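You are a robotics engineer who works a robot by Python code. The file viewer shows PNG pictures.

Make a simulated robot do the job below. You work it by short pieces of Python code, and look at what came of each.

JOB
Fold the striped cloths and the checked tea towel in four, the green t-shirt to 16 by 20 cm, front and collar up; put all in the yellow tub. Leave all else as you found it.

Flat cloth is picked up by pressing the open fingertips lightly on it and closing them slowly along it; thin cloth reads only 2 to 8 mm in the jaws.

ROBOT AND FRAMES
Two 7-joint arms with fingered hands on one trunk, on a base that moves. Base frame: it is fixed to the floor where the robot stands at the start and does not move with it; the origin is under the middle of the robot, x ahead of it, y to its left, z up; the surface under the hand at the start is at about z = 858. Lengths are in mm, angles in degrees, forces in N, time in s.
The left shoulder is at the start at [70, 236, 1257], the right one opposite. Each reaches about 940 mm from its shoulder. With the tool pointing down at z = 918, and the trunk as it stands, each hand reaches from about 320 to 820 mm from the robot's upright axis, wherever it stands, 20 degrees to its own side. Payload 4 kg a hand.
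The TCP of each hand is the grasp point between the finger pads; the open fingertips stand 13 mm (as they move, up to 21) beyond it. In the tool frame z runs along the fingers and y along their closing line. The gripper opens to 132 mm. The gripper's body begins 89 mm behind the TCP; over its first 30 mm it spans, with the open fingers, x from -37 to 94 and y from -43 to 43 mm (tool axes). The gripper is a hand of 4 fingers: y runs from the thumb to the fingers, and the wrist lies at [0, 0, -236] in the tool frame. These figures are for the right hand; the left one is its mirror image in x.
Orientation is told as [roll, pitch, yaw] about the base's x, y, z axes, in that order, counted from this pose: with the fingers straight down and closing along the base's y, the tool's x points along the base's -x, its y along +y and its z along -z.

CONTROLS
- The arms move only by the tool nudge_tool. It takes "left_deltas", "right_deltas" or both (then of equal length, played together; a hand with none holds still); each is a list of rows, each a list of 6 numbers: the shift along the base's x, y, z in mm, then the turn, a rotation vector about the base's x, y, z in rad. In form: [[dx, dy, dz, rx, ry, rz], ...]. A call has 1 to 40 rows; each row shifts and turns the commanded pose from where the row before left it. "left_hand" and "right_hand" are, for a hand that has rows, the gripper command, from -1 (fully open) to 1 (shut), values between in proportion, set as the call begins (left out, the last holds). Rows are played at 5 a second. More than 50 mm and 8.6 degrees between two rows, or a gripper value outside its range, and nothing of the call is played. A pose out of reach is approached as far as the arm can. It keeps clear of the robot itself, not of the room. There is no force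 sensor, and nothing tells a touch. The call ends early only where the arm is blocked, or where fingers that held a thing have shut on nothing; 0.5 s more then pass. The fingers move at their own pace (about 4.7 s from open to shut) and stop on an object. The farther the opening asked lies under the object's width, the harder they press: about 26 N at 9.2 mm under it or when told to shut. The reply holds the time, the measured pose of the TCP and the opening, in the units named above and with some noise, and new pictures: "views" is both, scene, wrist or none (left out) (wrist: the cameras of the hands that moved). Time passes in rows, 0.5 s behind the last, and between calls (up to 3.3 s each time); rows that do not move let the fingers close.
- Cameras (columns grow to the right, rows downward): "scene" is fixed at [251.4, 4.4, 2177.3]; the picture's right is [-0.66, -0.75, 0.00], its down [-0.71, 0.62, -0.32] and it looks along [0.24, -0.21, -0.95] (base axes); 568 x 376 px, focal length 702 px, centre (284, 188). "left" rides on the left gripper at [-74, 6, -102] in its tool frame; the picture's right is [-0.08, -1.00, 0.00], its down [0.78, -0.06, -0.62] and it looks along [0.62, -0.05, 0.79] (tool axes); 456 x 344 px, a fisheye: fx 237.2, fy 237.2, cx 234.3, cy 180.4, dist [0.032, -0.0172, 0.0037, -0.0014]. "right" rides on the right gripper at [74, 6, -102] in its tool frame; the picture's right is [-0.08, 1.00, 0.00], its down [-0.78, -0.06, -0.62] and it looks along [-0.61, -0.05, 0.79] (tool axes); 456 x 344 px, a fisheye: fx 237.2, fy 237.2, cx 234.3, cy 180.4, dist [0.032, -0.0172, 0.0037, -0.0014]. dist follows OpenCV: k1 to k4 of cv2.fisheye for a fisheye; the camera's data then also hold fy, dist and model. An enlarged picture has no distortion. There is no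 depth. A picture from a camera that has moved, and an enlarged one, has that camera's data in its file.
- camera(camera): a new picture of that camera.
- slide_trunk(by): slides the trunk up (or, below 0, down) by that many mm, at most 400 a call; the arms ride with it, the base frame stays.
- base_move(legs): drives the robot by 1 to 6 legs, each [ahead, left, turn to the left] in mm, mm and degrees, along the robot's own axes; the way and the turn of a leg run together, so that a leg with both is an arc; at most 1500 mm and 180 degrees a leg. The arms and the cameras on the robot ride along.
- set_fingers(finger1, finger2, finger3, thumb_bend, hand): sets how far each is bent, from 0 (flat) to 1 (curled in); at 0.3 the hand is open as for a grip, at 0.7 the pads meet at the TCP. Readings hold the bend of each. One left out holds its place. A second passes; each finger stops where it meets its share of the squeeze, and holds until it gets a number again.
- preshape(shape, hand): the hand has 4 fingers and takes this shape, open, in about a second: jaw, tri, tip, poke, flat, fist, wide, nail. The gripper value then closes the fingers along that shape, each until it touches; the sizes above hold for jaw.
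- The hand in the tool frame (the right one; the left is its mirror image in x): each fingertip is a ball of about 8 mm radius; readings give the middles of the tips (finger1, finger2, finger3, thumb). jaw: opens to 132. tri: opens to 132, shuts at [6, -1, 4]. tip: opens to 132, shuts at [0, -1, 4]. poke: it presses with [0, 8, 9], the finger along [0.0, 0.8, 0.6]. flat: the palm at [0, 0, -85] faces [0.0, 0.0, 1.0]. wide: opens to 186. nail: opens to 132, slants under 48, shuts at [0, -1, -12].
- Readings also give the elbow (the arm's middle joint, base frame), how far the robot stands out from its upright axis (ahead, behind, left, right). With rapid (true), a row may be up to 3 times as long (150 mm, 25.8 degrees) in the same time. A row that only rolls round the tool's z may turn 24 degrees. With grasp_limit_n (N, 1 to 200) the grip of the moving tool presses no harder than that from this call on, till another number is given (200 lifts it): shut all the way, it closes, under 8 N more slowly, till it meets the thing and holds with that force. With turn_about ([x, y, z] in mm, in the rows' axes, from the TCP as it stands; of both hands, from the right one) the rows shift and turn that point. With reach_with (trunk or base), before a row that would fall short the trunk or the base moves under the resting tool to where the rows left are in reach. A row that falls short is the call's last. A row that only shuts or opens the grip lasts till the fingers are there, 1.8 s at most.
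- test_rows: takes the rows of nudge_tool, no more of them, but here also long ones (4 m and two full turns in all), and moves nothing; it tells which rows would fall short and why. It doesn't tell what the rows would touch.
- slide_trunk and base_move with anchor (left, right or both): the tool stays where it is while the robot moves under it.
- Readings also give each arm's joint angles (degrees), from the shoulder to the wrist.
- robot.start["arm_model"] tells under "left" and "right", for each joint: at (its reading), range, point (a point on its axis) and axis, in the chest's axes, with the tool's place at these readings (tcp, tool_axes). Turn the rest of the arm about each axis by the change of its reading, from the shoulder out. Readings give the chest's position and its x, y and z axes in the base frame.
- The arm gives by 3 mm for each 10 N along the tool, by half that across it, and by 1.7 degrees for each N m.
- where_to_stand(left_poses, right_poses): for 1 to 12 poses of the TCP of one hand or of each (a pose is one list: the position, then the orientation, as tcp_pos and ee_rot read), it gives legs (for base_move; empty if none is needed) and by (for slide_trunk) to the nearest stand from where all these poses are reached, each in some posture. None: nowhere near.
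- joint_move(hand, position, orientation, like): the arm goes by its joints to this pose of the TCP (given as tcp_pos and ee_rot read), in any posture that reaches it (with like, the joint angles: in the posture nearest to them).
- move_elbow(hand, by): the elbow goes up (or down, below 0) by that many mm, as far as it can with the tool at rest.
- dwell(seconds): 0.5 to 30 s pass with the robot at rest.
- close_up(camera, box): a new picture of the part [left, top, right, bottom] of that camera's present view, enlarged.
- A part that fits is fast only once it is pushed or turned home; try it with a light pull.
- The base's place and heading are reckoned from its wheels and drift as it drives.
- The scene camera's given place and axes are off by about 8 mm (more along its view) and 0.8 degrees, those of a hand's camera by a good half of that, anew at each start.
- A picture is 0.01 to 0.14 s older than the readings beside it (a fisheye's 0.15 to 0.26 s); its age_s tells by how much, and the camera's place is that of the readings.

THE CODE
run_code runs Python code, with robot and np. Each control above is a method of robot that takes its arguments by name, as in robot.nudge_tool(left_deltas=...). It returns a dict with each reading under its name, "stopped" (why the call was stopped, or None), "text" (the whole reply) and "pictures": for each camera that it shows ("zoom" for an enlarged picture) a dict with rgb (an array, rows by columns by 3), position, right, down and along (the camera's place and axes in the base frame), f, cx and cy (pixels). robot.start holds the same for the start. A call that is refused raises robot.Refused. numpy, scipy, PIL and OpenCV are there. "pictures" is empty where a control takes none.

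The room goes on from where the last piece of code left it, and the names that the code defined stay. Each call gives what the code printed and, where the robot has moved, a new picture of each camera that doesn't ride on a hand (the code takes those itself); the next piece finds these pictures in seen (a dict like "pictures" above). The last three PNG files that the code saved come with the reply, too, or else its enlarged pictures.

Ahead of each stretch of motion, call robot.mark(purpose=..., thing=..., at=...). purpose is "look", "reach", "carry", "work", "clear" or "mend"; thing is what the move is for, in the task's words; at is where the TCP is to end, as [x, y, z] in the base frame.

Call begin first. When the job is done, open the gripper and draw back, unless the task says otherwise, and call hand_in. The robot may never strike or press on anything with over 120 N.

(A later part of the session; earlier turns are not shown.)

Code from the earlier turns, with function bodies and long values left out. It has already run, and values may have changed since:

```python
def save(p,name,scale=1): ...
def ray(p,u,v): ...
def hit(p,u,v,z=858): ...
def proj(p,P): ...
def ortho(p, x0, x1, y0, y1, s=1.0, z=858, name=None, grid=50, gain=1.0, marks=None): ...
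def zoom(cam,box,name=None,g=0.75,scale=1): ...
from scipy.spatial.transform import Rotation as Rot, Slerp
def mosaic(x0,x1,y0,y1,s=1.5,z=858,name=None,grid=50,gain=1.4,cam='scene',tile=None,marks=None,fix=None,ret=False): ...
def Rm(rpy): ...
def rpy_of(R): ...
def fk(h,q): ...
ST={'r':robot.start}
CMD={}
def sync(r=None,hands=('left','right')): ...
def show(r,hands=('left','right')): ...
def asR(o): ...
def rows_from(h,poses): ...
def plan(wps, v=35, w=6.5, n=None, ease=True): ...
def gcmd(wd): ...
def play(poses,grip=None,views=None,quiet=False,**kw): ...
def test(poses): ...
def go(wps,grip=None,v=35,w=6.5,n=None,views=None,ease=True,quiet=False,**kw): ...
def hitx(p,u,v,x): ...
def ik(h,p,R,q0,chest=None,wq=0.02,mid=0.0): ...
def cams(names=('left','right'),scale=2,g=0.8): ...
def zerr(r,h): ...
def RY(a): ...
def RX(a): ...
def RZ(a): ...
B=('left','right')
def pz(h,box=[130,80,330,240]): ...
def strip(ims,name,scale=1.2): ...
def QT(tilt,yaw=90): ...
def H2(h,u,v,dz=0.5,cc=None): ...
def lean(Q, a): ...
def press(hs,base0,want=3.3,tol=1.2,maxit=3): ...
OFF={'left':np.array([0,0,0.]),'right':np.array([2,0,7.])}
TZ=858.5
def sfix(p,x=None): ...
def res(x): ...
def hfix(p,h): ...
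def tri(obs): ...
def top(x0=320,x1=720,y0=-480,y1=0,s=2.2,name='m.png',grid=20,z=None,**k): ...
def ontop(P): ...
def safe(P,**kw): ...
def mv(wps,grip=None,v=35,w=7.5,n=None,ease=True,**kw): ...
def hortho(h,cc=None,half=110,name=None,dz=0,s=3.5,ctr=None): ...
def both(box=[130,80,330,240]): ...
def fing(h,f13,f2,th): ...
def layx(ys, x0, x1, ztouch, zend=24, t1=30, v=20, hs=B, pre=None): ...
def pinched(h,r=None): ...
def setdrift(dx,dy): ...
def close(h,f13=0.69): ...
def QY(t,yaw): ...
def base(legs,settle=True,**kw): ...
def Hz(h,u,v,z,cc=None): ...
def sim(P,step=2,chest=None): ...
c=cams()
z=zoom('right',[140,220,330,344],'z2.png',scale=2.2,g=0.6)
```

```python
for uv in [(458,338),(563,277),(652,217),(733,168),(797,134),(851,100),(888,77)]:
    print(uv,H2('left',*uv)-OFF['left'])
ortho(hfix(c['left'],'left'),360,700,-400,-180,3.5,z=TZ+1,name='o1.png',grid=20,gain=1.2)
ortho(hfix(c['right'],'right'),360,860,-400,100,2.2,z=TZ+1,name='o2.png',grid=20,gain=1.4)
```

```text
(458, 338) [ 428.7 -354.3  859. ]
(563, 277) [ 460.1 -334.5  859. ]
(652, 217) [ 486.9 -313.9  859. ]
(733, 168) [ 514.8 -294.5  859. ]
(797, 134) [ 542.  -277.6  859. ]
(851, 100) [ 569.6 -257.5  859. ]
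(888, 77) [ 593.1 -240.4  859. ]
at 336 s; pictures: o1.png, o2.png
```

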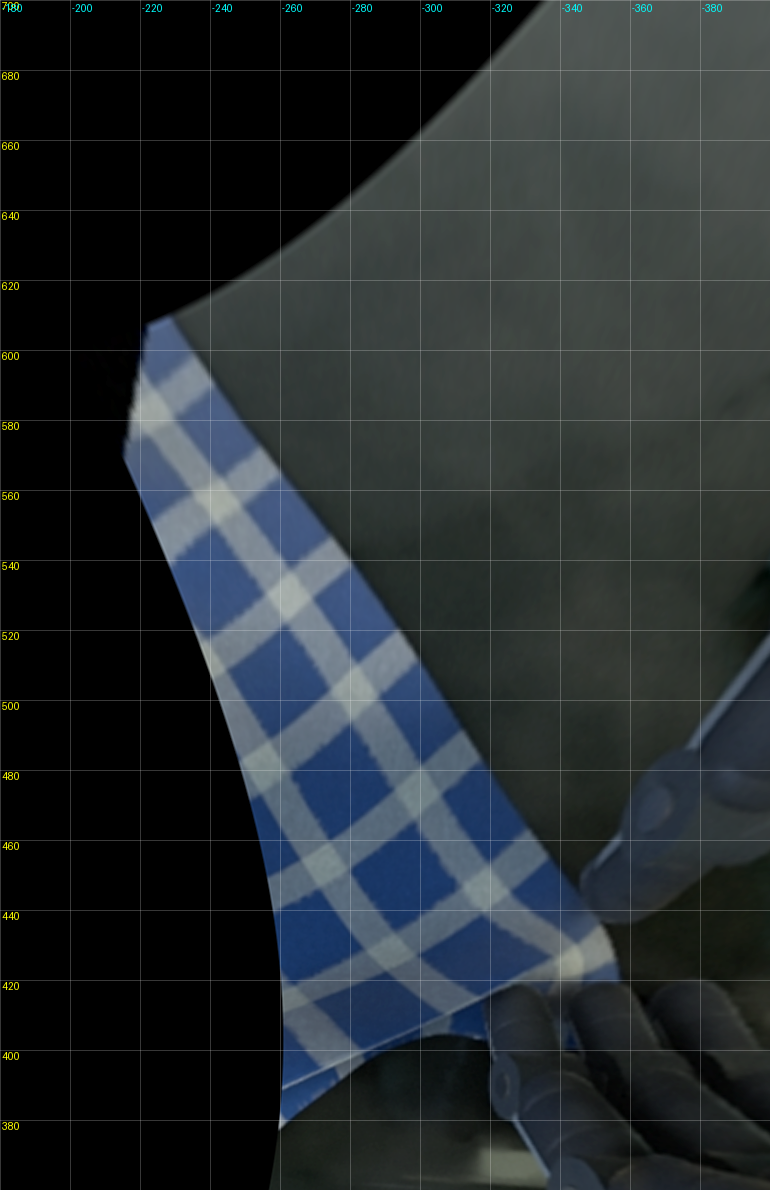

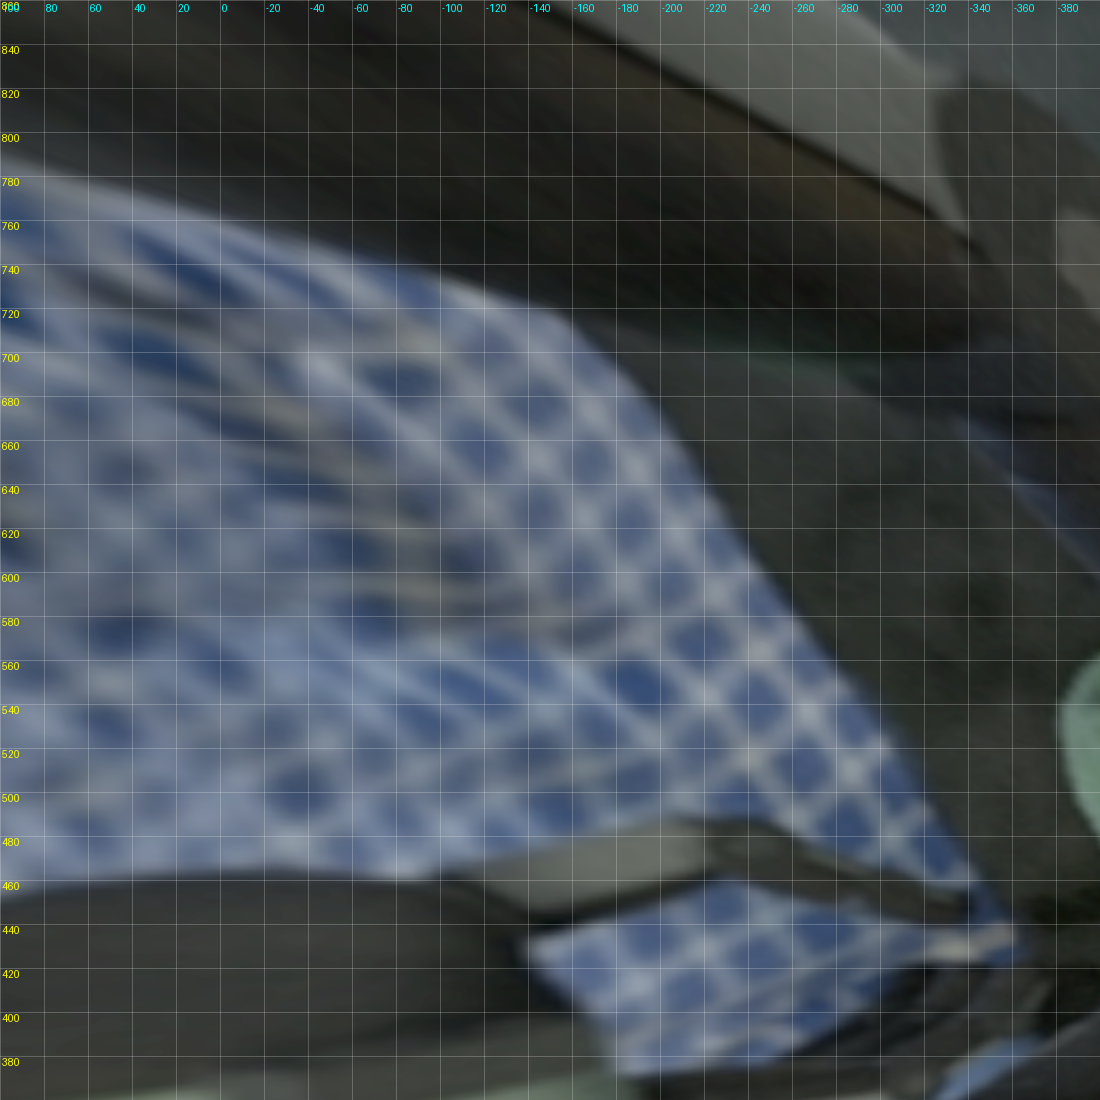

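```python
setdrift(17,-33)
def RZm(a): return Rot.from_euler('z',a,degrees=True).as_matrix()
def ikb(h,p,R,q,bx,by,hd,cz=1326,**k):
    Z=RZm(hd); o=np.array([bx,by,0.])
    q,e,el=ik(h,Z.T@(np.array(p,float)-o),Z.T@R,q,chest=[2,0,cz],**k)
    return q,e,Z@el+o
UC=np.array([340,309])+OFF['left'][:2]
def clr(h,p,R,el):
    w=np.array(p)-R[:,2]*300
    t=np.linspace(0,1,30)[:,None]; L=(el*(1-t)+w*t)[:,:2]
    d=np.hypot(np.maximum(UC[0]-L[:,0],0),np.maximum(UC[1]-L[:,1],0))
    return round(d.min())
for bx,by,hd in [(32,-356,15),(32,-356,20),(32,-356,25),(32,-330,20)]:
    print(bx,by,hd)
    for h,p in (('left',(468,141,872)),('right',(669,-151,872))):
        p=np.array(p)+OFF[h]; R=Rm([0,0,123])
        q0=[92,61,-123,117,-53,-23,-39] if h=='left' else [90,0,-115,70,-65,0,-30]
        q,e,el=ikb(h,p,R,q0,bx,by,hd); print('  ',h,np.round(q),round(e,1),np.round(el),clr(h,p,R,el))
```

```text
32 -356 15
   left [  90.   44. -118.   83.  -63.    3.  -32.] 0.0 [ 241.  174. 1313.] 129
   right [  83.  -19. -147.   22.  -54.   45.  -48.] 6.8 [ 432. -358. 1262.] 460
32 -356 20
   left [  89.   35. -117.   77.  -63.    5.  -34.] 0.0 [ 235.  161. 1308.] 138
   right [  88.   -9. -141.   35.  -54.   38.  -46.] 0.0 [ 469. -367. 1290.] 460
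32 -356 25
   left [  89.   27. -117.   71.  -64.    7.  -36.] 0.0 [ 230.  144. 1304.] 148
   right [  88.    3. -127.   43.  -61.   24.  -50.] 0.0 [ 503. -384. 1296.] 460
32 -330 20
   left [  89.   34. -116.   80.  -64.    4.  -30.] 0.0 [ 240.  182. 1308.] 124
   right [  88.   -2. -130.   41.  -60.   28.  -51.] 0.0 [ 487. -372. 1295.] 460
at 336 s; pictures: none, as the robot has not moved
```

```python
robot.mark(purpose="reach",thing="checked tea towel, middles of the long edges",at=[485,108,872])
r=mv({'left':[([448,-372,895],None),([490,-270,955],QT(7,95)),([540,-120,975],QT(0,100))],'right':[([480,-645,1030],None),([540,-600,1020],QT(4,95)),([590,-530,1000],QT(0,100))]},grip={'left':46,'right':46},v=35)
top(350,890,-420,310,1.9,'m0.png',grid=50)
r=base([[0,20,23]])
c=cams()
```

```text
t 339.3 stopped: None base [32.2, -355.8, -1.2] chest z 1325.2
  left [539.2, -120.5, 975.5] [0.1, 0.0, 100.1] w 45.4 err [-0.8 -0.5  0.5] elb [ 372.   92. 1383.] q [ 106.   44. -118.  107.  -70.    6.  -17.]
  right [589.6, -529.2, 1000.8] [-0.2, 0.0, 99.9] w 45.6 err [-0.4  0.8  0.8] elb [ 404. -735. 1400.] q [ 106.   27. -116.   93.  -70.   13.  -36.]
t 341.0 stopped: None base [27.0, -343.5, 21.4] chest z 1325.3
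  left [407.8, 74.2, 975.6] [0.1, 0.0, 122.5] w 45.4 err [0. 0. 0.] elb [ 172.  208. 1383.] q [ 106.   44. -118.  107.  -70.    6.  -17.]
  right [610.6, -285.2, 1000.4] [0.0, 0.0, 122.3] w 45.6 err [0. 0. 0.] elb [ 516. -544. 1400.] q [ 106.   27. -116.   93.  -70.   13.  -36.]
at 341 s; pictures: scene, m0.png, c.png
```

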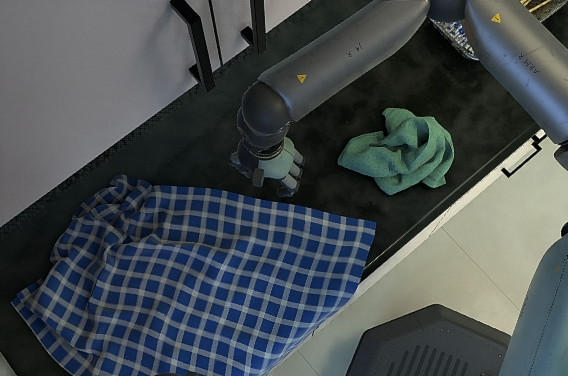

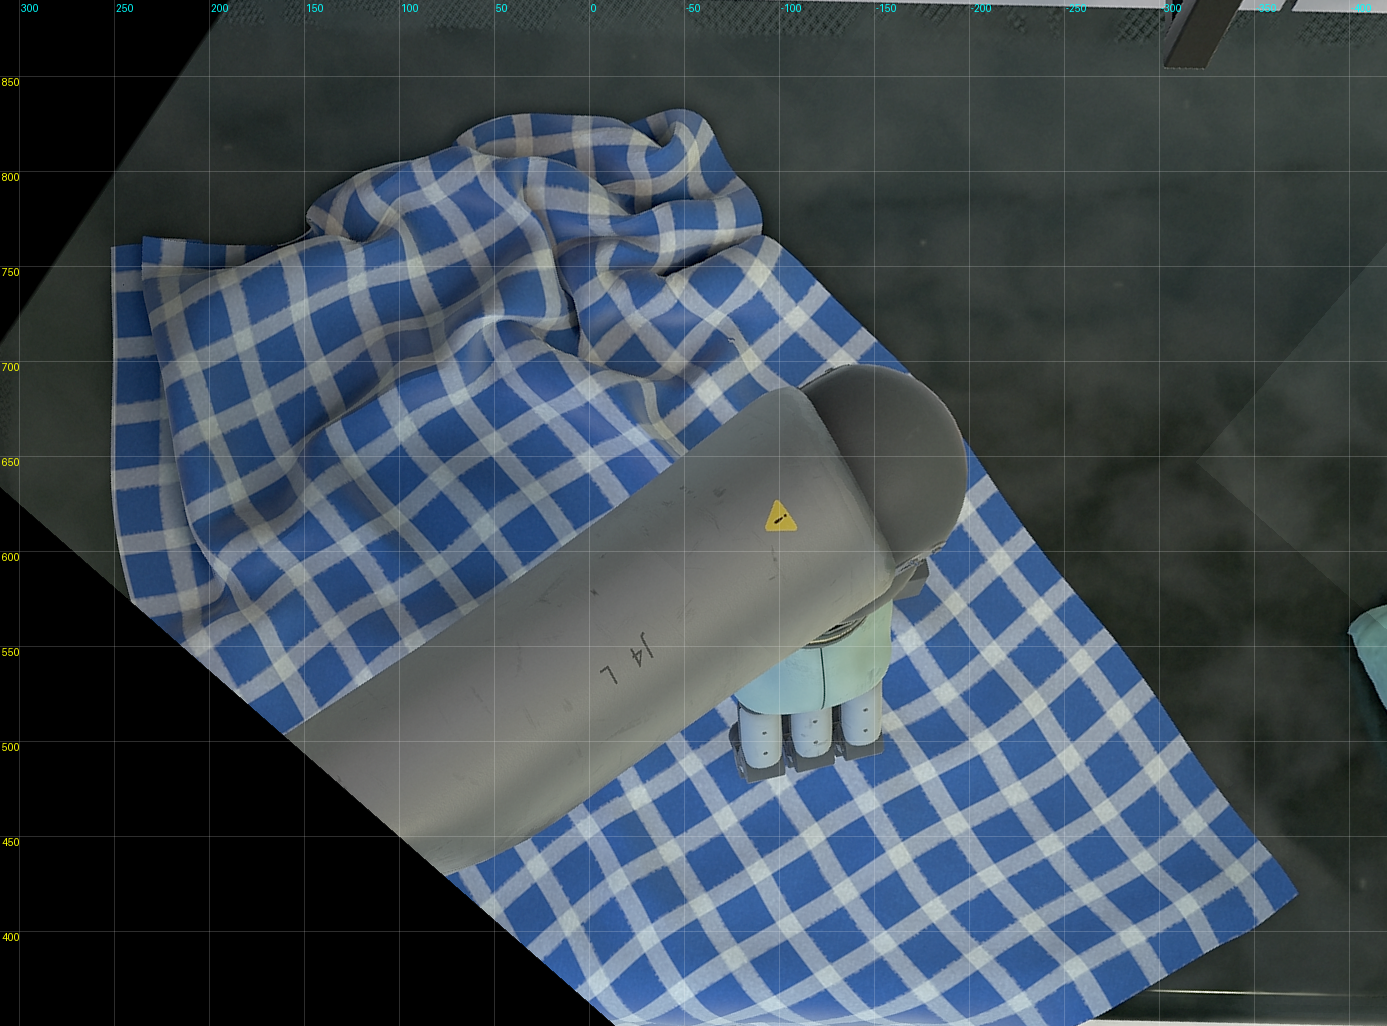

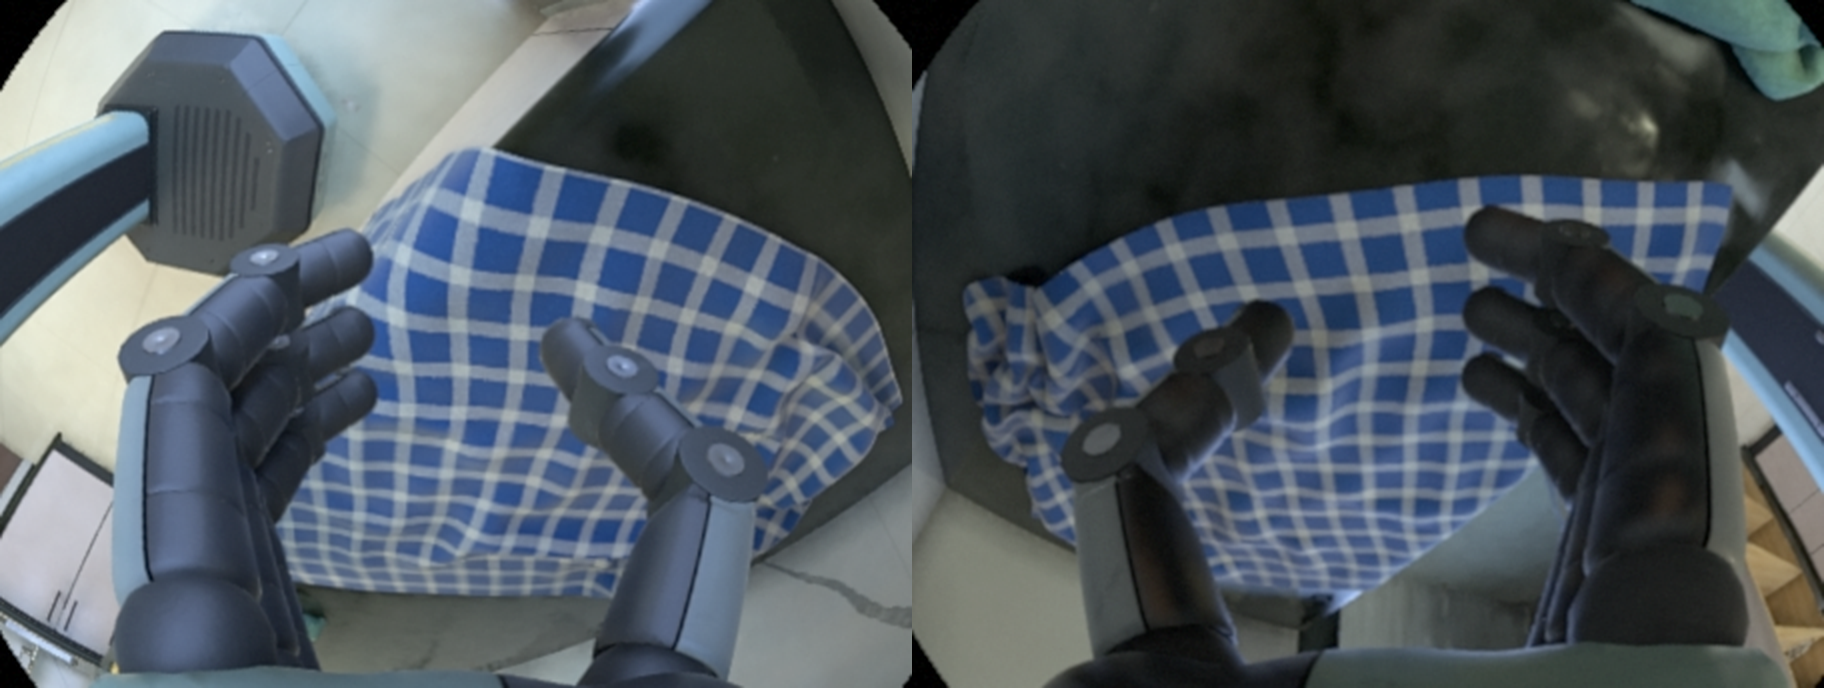

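```python
top(350,850,-400,280,2.4,'m.png',grid=50)
ortho(c['left'],300,820,-150,300,2.2,z=TZ+1,name='o1.png',grid=20,gain=1.2)
ortho(c['right'],380,860,-450,0,2.2,z=TZ+8,name='o2.png',grid=20,gain=1.3)
```

```text
at 341 s; pictures: m.png, o1.png, o2.png
```

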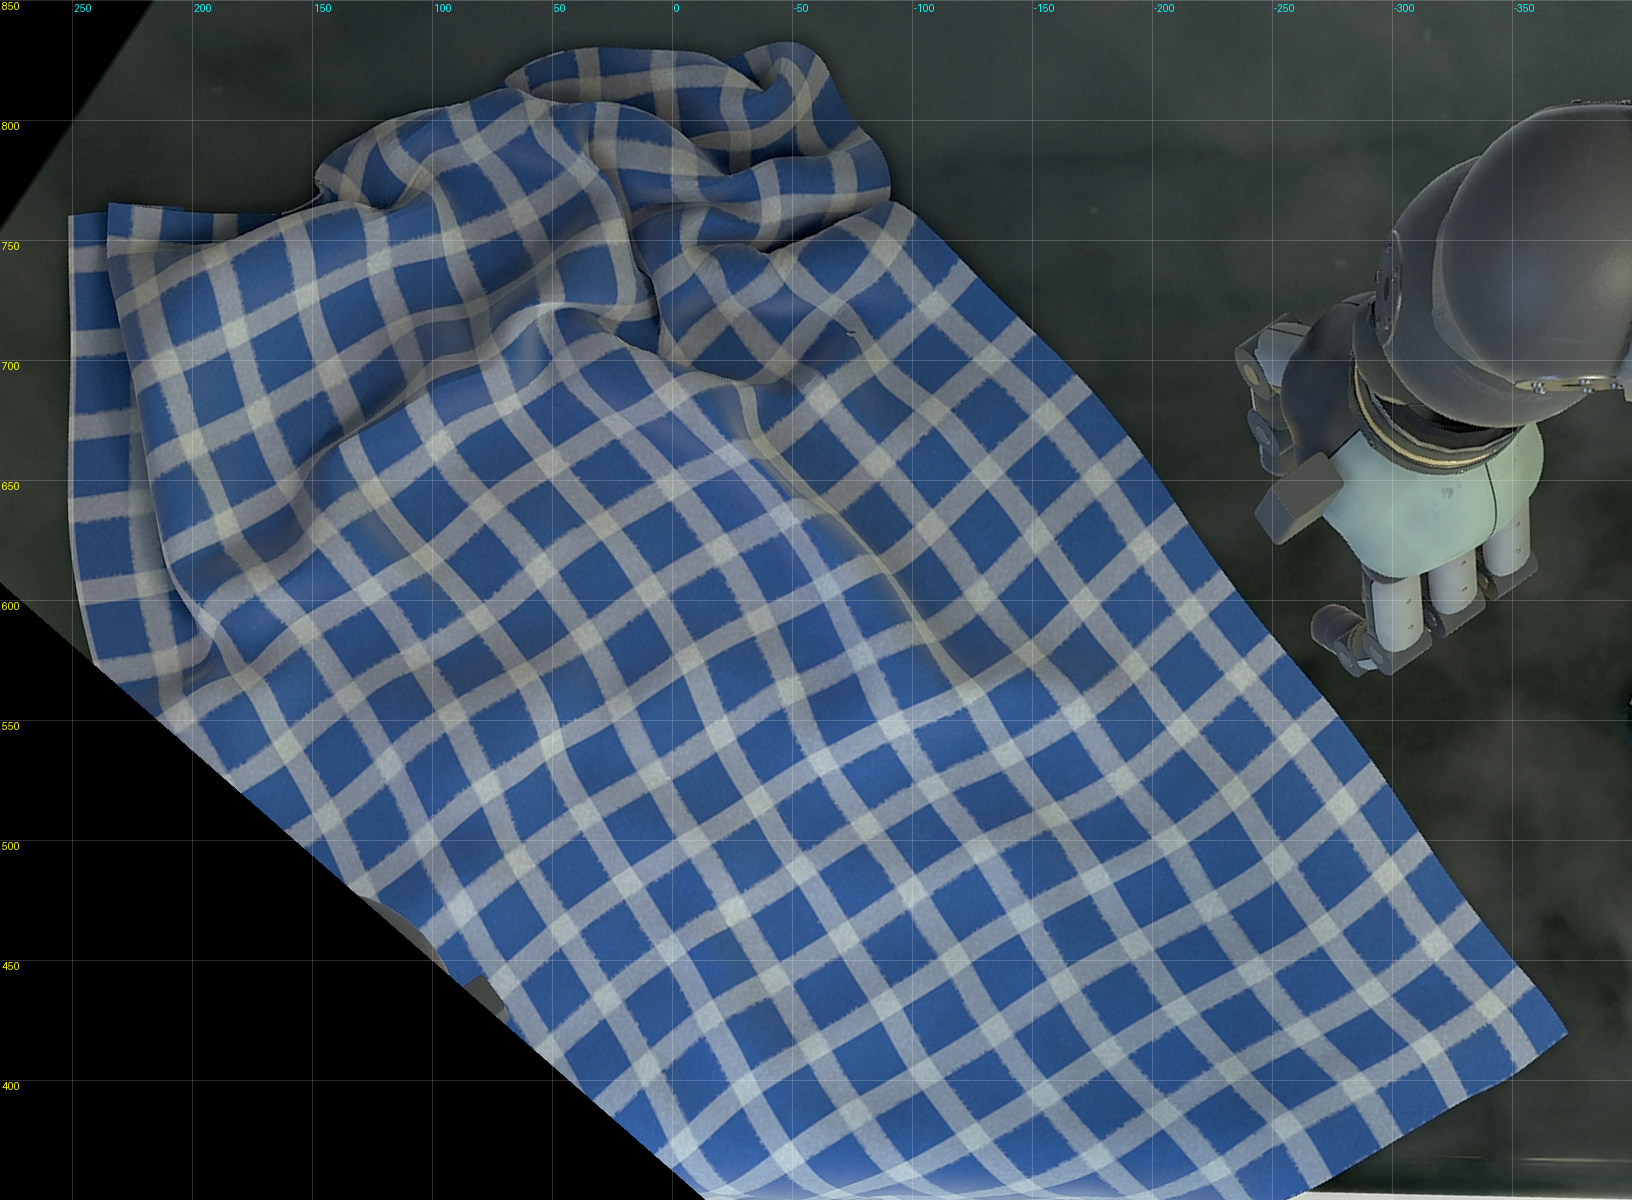

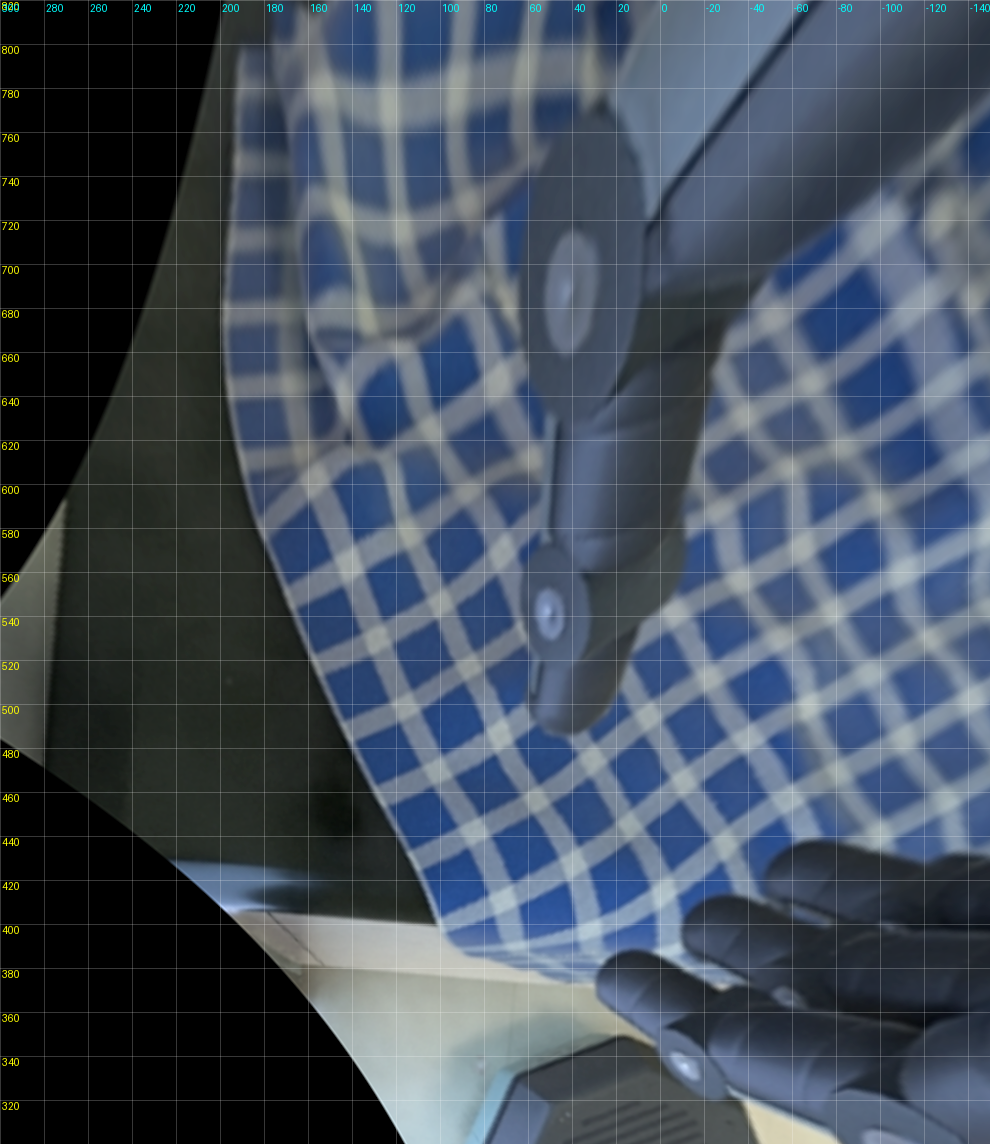

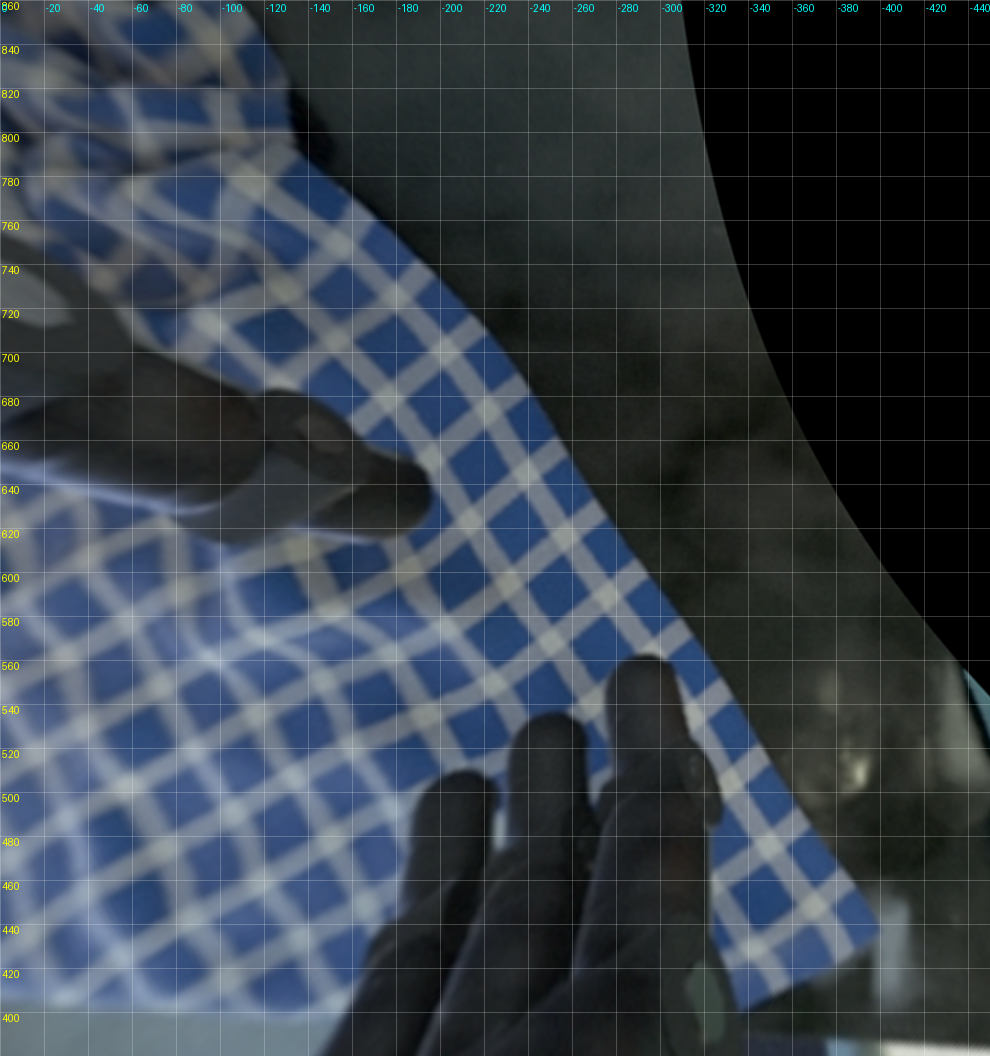

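```python
def fitW(Wp,Hp):
    Wp=np.array(Wp,float);Hp=np.array(Hp,float); a=Wp.mean(0);b=Hp.mean(0)
    X=Wp-a;Y=Hp-b; th=np.arctan2((X[:,0]*Y[:,1]-X[:,1]*Y[:,0]).sum(),(X*Y).sum())
    R2=np.array([[np.cos(th),-np.sin(th)],[np.sin(th),np.cos(th)]])
    DR.update(th=np.degrees(th),R=R2,t=b-R2@a); print('theta',round(DR['th'],2),'res',np.round(Y-X@R2.T,1).tolist())
DR={}
def W2H(h,p):
    q=DR['R']@np.array(p[:2],float)+DR['t']
    return np.array([q[0]+(2 if h=='right' else 0),q[1],p[2]+(7 if h=='right' else 0)])
def H2W(h,p):
    q=DR['R'].T@(np.array(p[:2],float)-[2 if h=='right' else 0,0]-DR['t'])
    return np.round([q[0],q[1],p[2]-(7 if h=='right' else 0)],1)
fitW([(419.5,-372.5),(689.5,-169),(572,240),(760,251)],[(433,-400),(711,-218),(612,188),(800,192)])
r=mv({'left':[([480,110,925],lean(QT(0,115),1.7)),([492.5,115.5,895],lean(QT(0,114),1.7))],'right':[([678,-213,940],lean(QT(0,127),1.7)),([690,-201,901],lean(QT(0,128),1.7))]},v=28)
c=cams()
hortho('left',half=80,s=4);hortho('right',half=80,s=4)
```

```text
theta -2.96 res [[3.1, 9.0], [0.9, 1.8], [-1.9, -6.8], [-2.2, -4.0]]
t 343.8 stopped: None base [27.0, -343.4, 21.4] chest z 1325.1
  left [492.2, 117.9, 894.6] [1.9, 0.0, 114.0] w 45.4 err [-0.3  2.4 -0.4] elb [ 243.  163. 1335.] q [  95.   30. -122.   76.  -63.   12.  -40.]
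  right [689.9, -198.9, 901.9] [1.5, 0.0, 128.1] w 45.6 err [-0.1  2.1  0.9] elb [ 495. -391. 1313.] q [  91.    2. -127.   45.  -64.   27.  -58.]
at 344 s; pictures: scene, c.png, o_left.png, o_right.png
```

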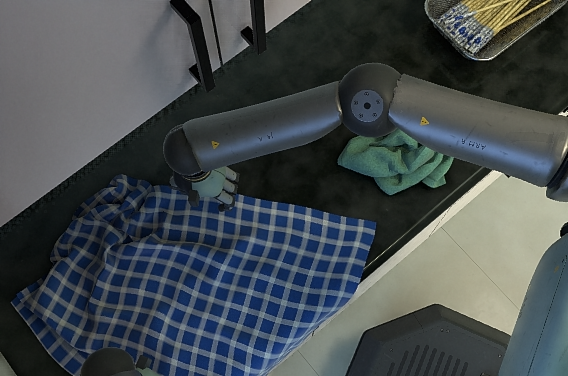

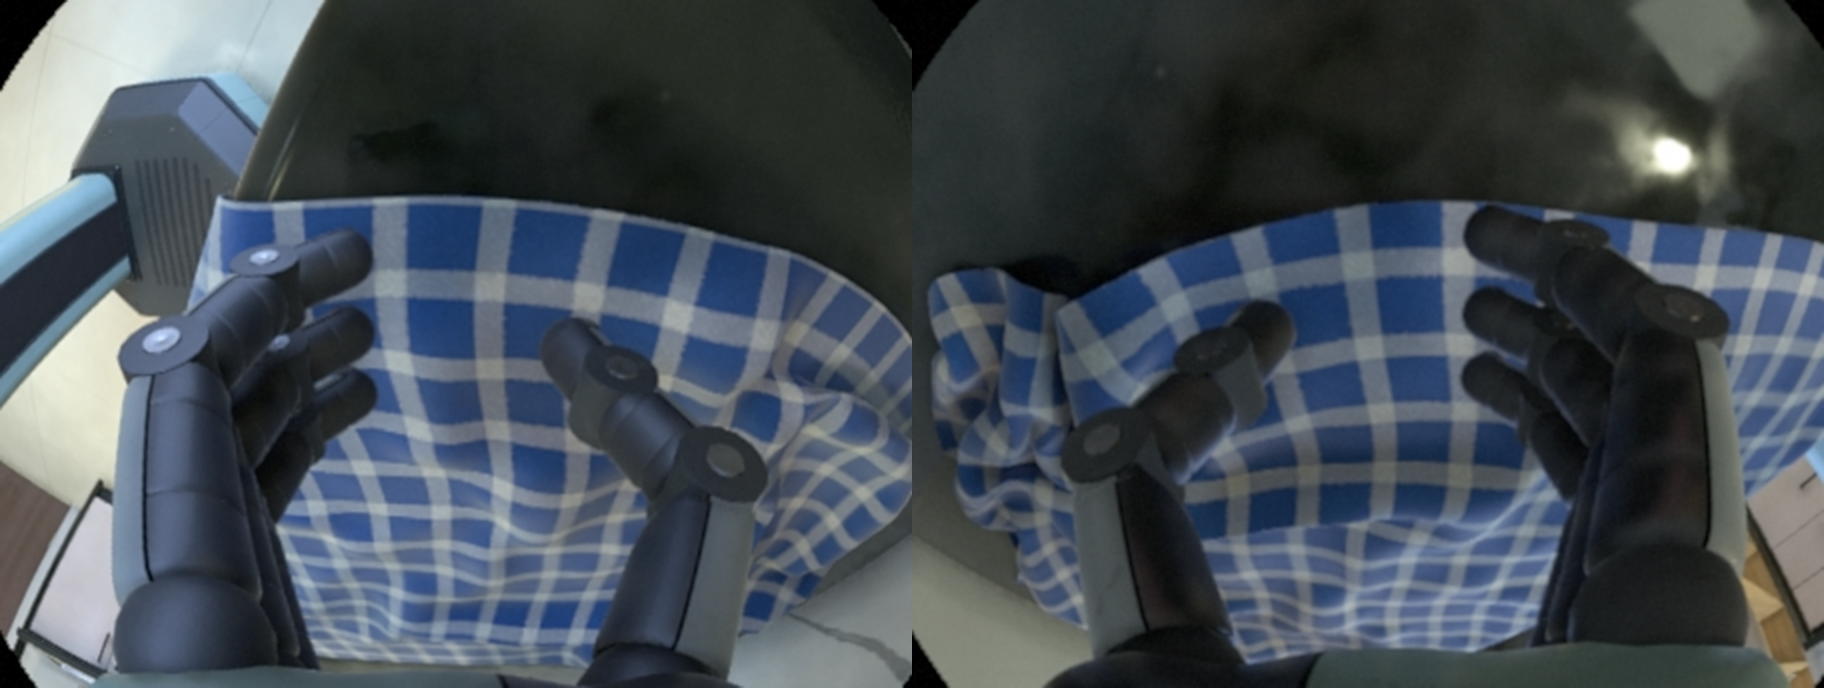

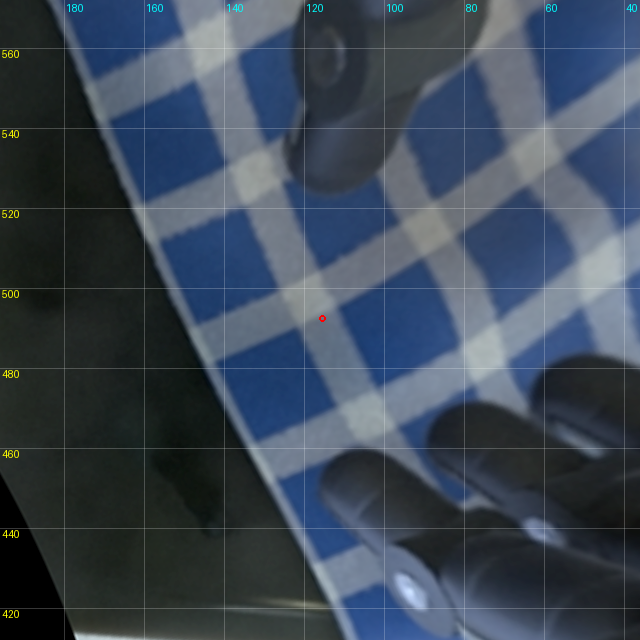

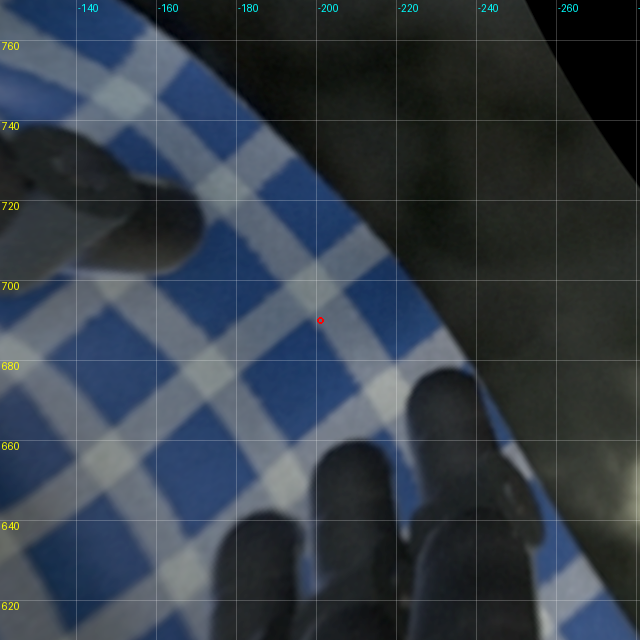

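```python
r=mv({'left':[([492.8,113.3,869.8],None)],'right':[([689,-202,874],None)]},v=12)
press(B,{'left':-0.4,'right':0.9},want=2.9,tol=1.0)
for h in B: print(h,ST['r'][h+'_fingertips'])
robot.mark(purpose="work",thing="checked tea towel: first fold",at=[440,20,883])
close('left');close('right')
c=cams()
```

```text
t 345.1 stopped: None base [27.0, -343.4, 21.4] chest z 1325.5
  left [492.6, 115.9, 872.8] [1.3, -0.1, 114.1] w 45.8 err [-0.2  2.6  3. ] elb [ 247.  159. 1320.] q [  92.   29. -122.   74.  -61.   11.  -40.]
  right [689.7, -200.0, 878.3] [1.2, 0.0, 128.0] w 46.0 err [0.7 2.  4.3] elb [ 491. -385. 1295.] q [  88.    0. -128.   41.  -62.   27.  -59.]
left [[-23.4, 31.2, 6.0], [0.0, 31.4, 4.7], [23.3, 30.8, 6.3], [0.2, -31.8, 3.2]]
right [[22.5, 31.0, 5.4], [0.7, 30.6, 4.8], [-23.8, 30.1, 5.5], [0.6, -32.6, 3.3]]
left 346.5 None [[-22.5, 11.1, 5.5], [-0.4, 10.8, 4.1], [22.8, 11.9, 6.0], [0.0, -6.2, 1.7]] [0.68, 0.69, 0.68, 0.71] zerr 2.6
right 347.9 None [[22.5, 9.8, 5.6], [-0.1, 3.2, 1.8], [-22.9, 9.9, 5.1], [-0.1, -15.8, 4.3]] [0.69, 0.73, 0.69, 0.67] zerr 4.9
at 348 s; pictures: scene, c.png
```

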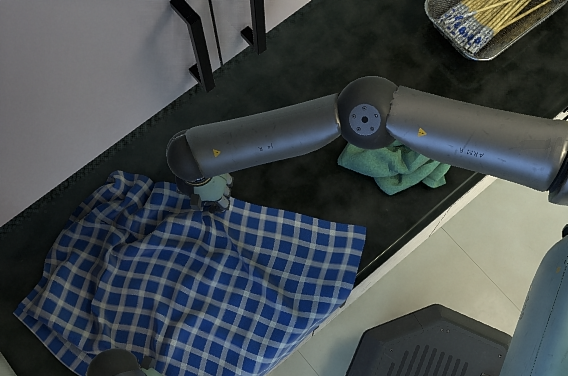

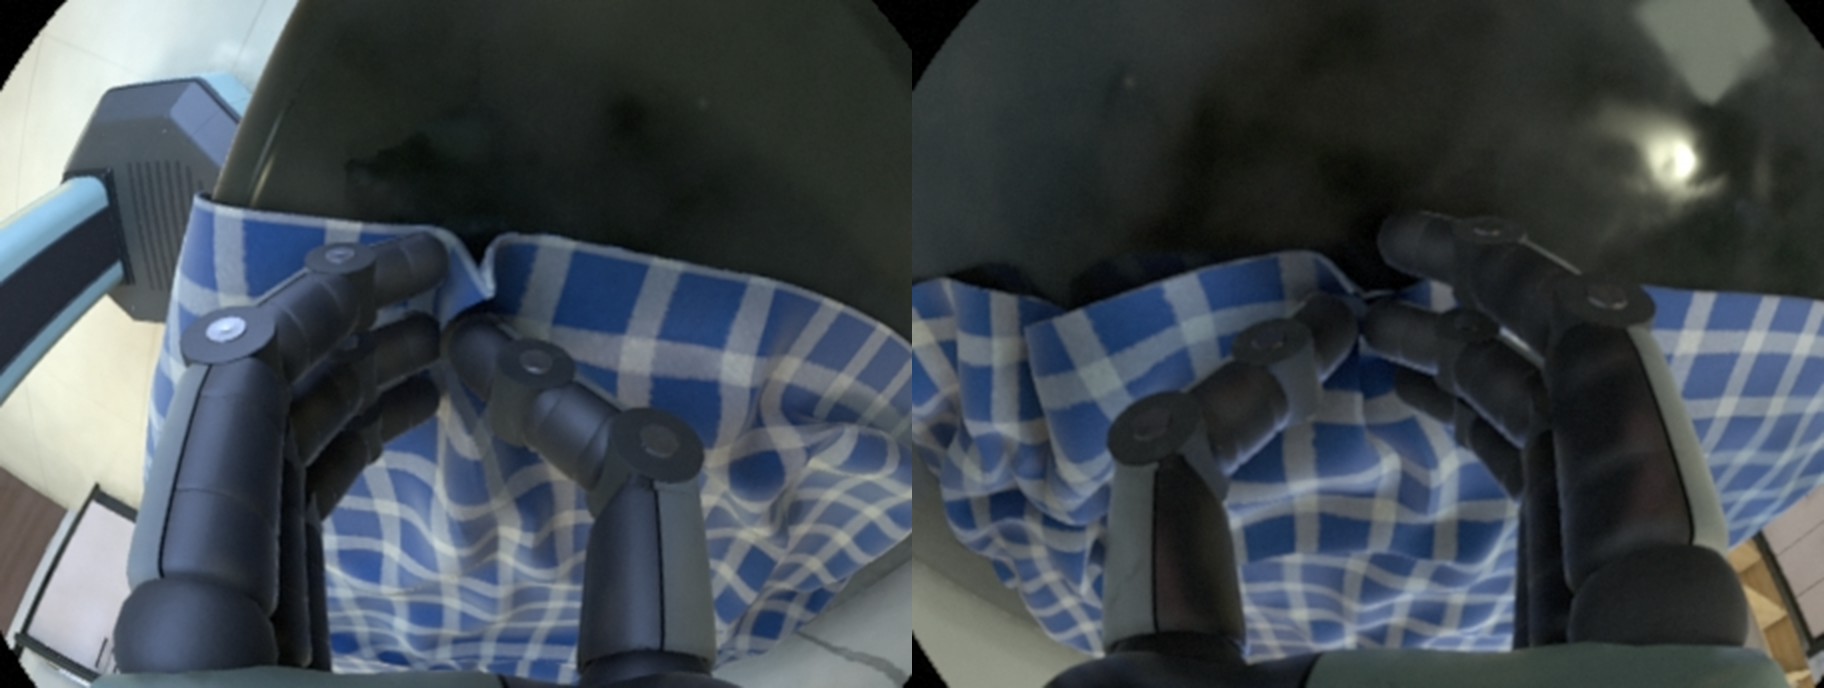

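```python
a=zoom('right',[180,105,290,215],'z.png',g=0.55,scale=2)
b=zoom('left',[175,100,285,210],'z2.png',g=0.65,scale=2)
d=zoom('scene',[165,160,260,240],'z3.png',g=0.65,scale=2)
```

```text
at 348 s; pictures: z.png, z2.png, z3.png
```

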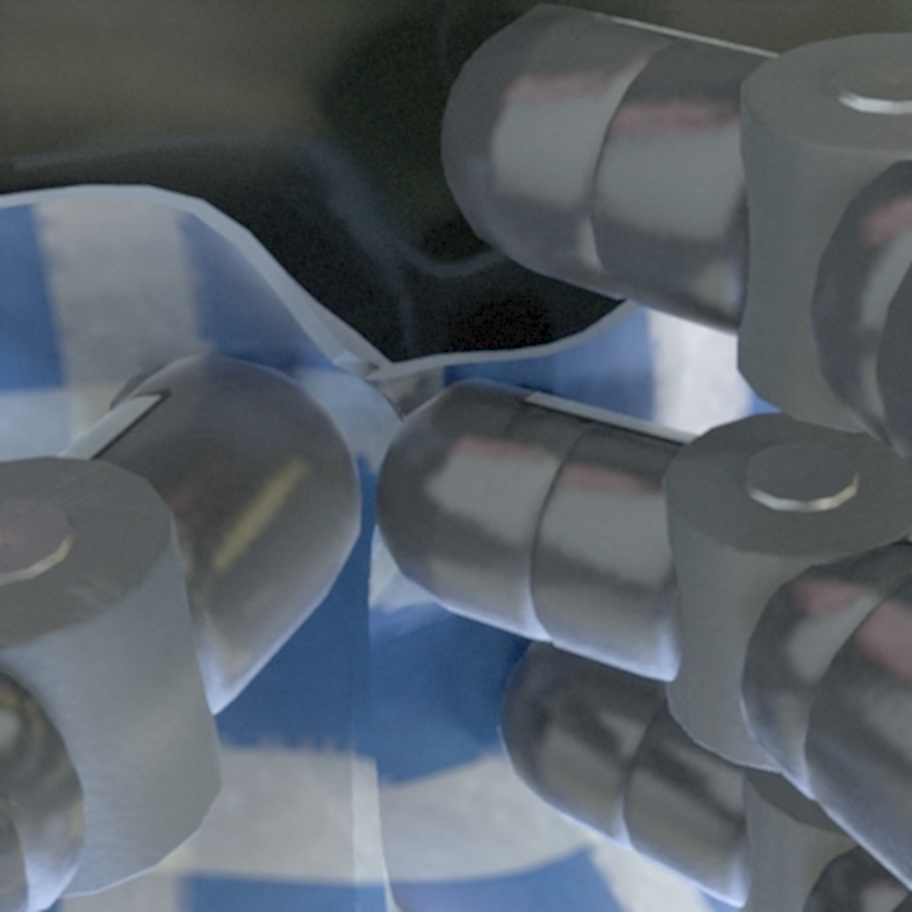

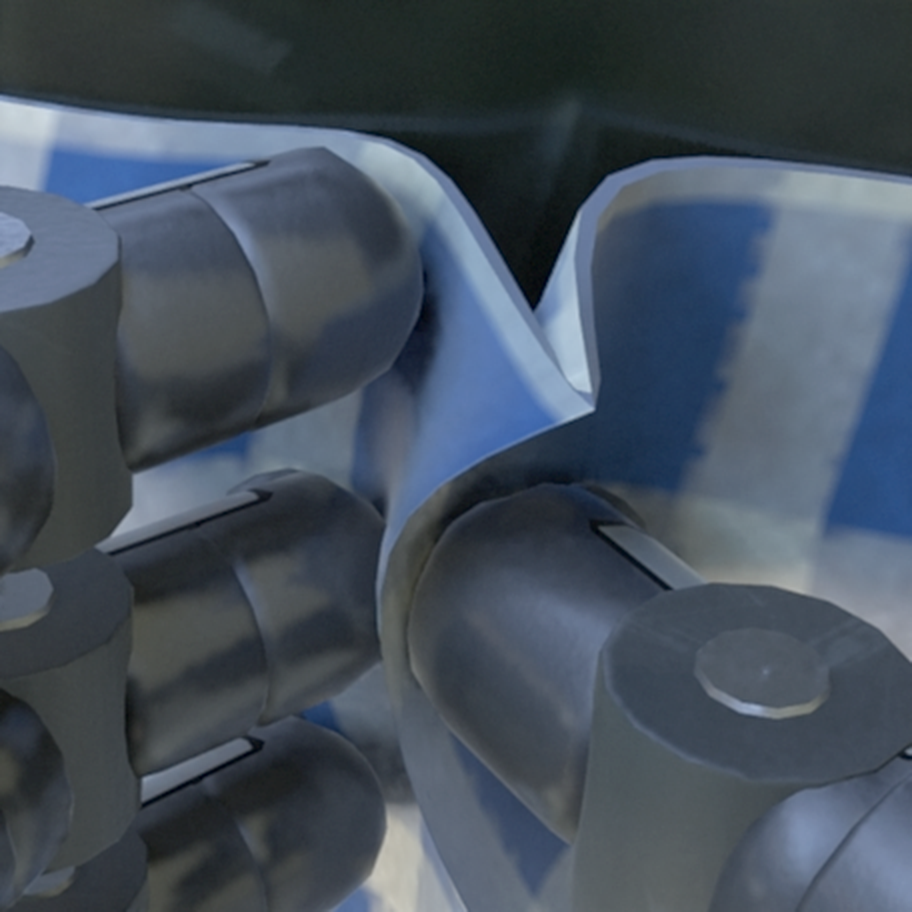

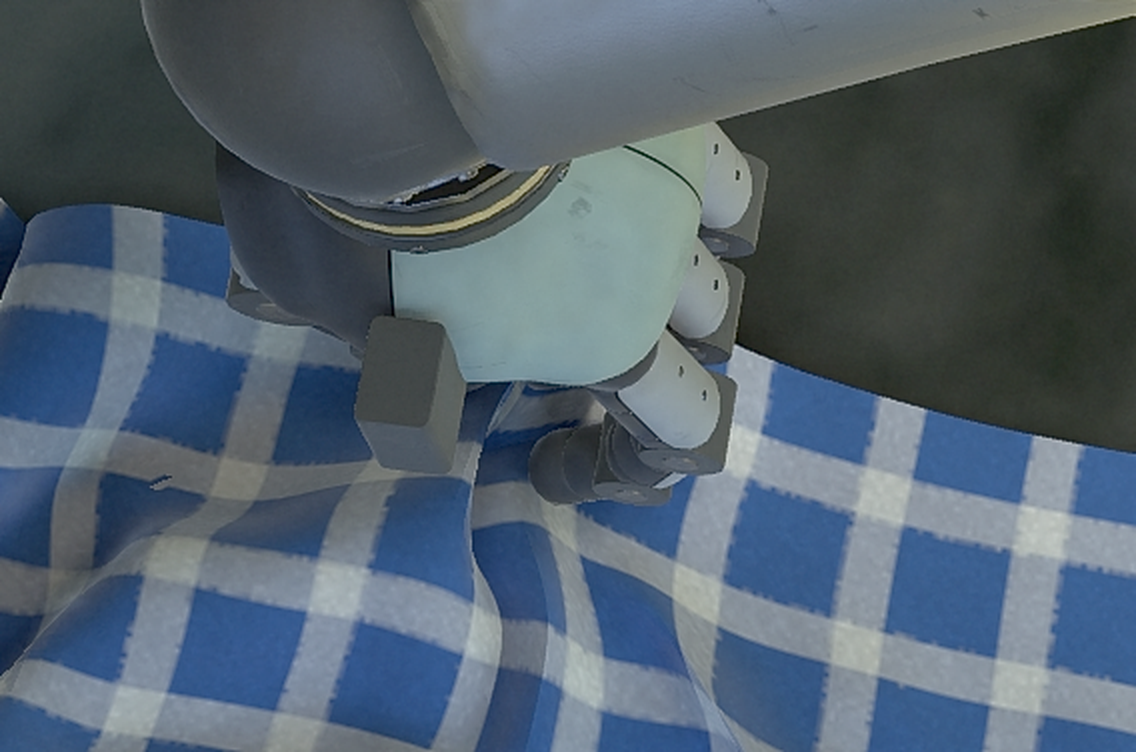

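```python
r=mv({'left':[(CMD['left'][0]+[0,0,4],None)],'right':[(CMD['right'][0]+[0,0,4.5],None)]},n=2)
for h in B: print(h,r[h+'_fingertips'],r[h+'_bend'],round(pinched(h),1))
if pinched('right')>18.5: fing('right',0.69,0.75,0.74)
a=zoom('right',[180,105,290,215],'z.png',g=0.55,scale=1.4)
```

```text
t 349.0 stopped: None base [27.0, -343.4, 21.4] chest z 1325.2
  left [492.1, 115.5, 873.7] [1.7, 0.0, 114.0] w 13.4 err [-0.7  2.2 -0.1] elb [ 246.  160. 1321.] q [  92.   30. -122.   74.  -61.   11.  -40.]
  right [690.3, -199.1, 879.3] [1.5, 0.2, 128.0] w 18.1 err [1.3 2.9 0.8] elb [ 490. -384. 1295.] q [  88.    0. -128.   41.  -62.   27.  -59.]
left [[-22.7, 9.7, 4.4], [-0.4, 10.8, 4.1], [22.6, 9.9, 5.2], [0.0, -6.2, 1.7]] [0.69, 0.69, 0.69, 0.71] 17.2
right [[22.5, 9.8, 5.6], [-0.5, 2.8, 1.8], [-22.9, 9.9, 5.1], [0.3, -13.4, 4.0]] [0.69, 0.73, 0.69, 0.68] 16.4
at 349 s; pictures: scene, z.png
```

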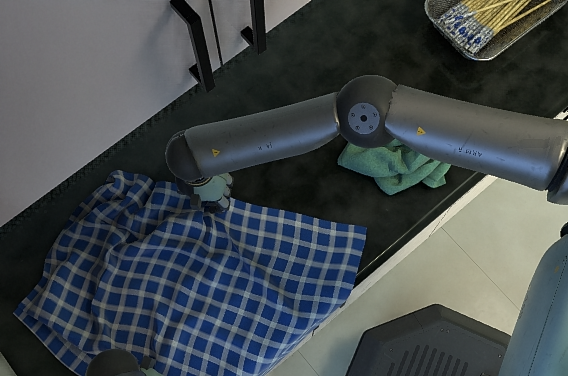

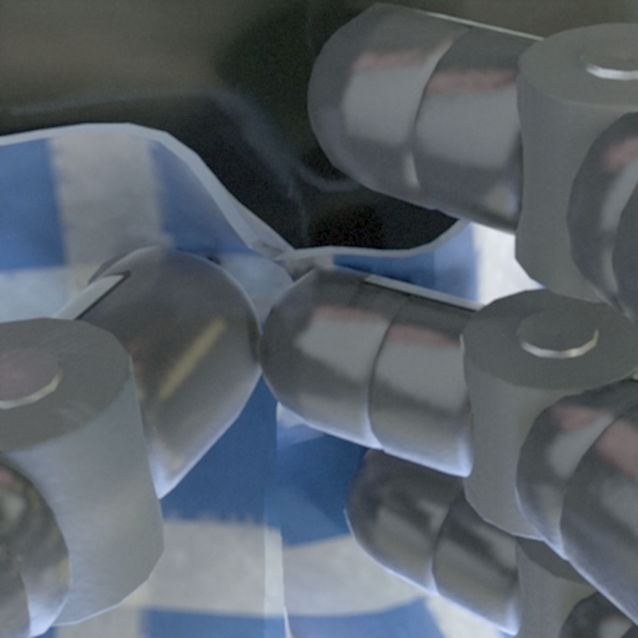

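```python
r=mv({'left':[(CMD['left'][0]+[0,0,10],None)],'right':[(CMD['right'][0]+[0,0,16],None)]},n=2)
for h in B: print(h,r[h+'_fingertips'],r[h+'_bend'],round(pinched(h),1))
c=cams()
hortho('right',half=80,s=4)
```

```text
t 350.8 stopped: None base [27.0, -343.4, 21.4] chest z 1325.7
  left [491.8, 115.0, 883.5] [1.7, 0.0, 114.0] w 13.4 err [-1.   1.7 -0.3] elb [ 245.  160. 1331.] q [  94.   30. -123.   76.  -61.   12.  -39.]
  right [688.3, -200.1, 894.6] [1.8, 0.1, 128.1] w 17.4 err [-0.7  1.9  0.1] elb [ 494. -390. 1308.] q [  90.    1. -127.   44.  -64.   27.  -58.]
left [[-22.7, 9.7, 4.4], [-0.4, 10.8, 4.1], [22.6, 9.9, 5.2], [0.0, -6.2, 1.7]] [0.69, 0.68, 0.69, 0.71] 17.2
right [[22.5, 9.8, 5.6], [0.6, 3.9, 2.1], [-22.9, 9.9, 5.1], [-0.3, -13.1, 3.8]] [0.69, 0.73, 0.69, 0.69] 17.1
at 351 s; pictures: scene, c.png, o_right.png
```

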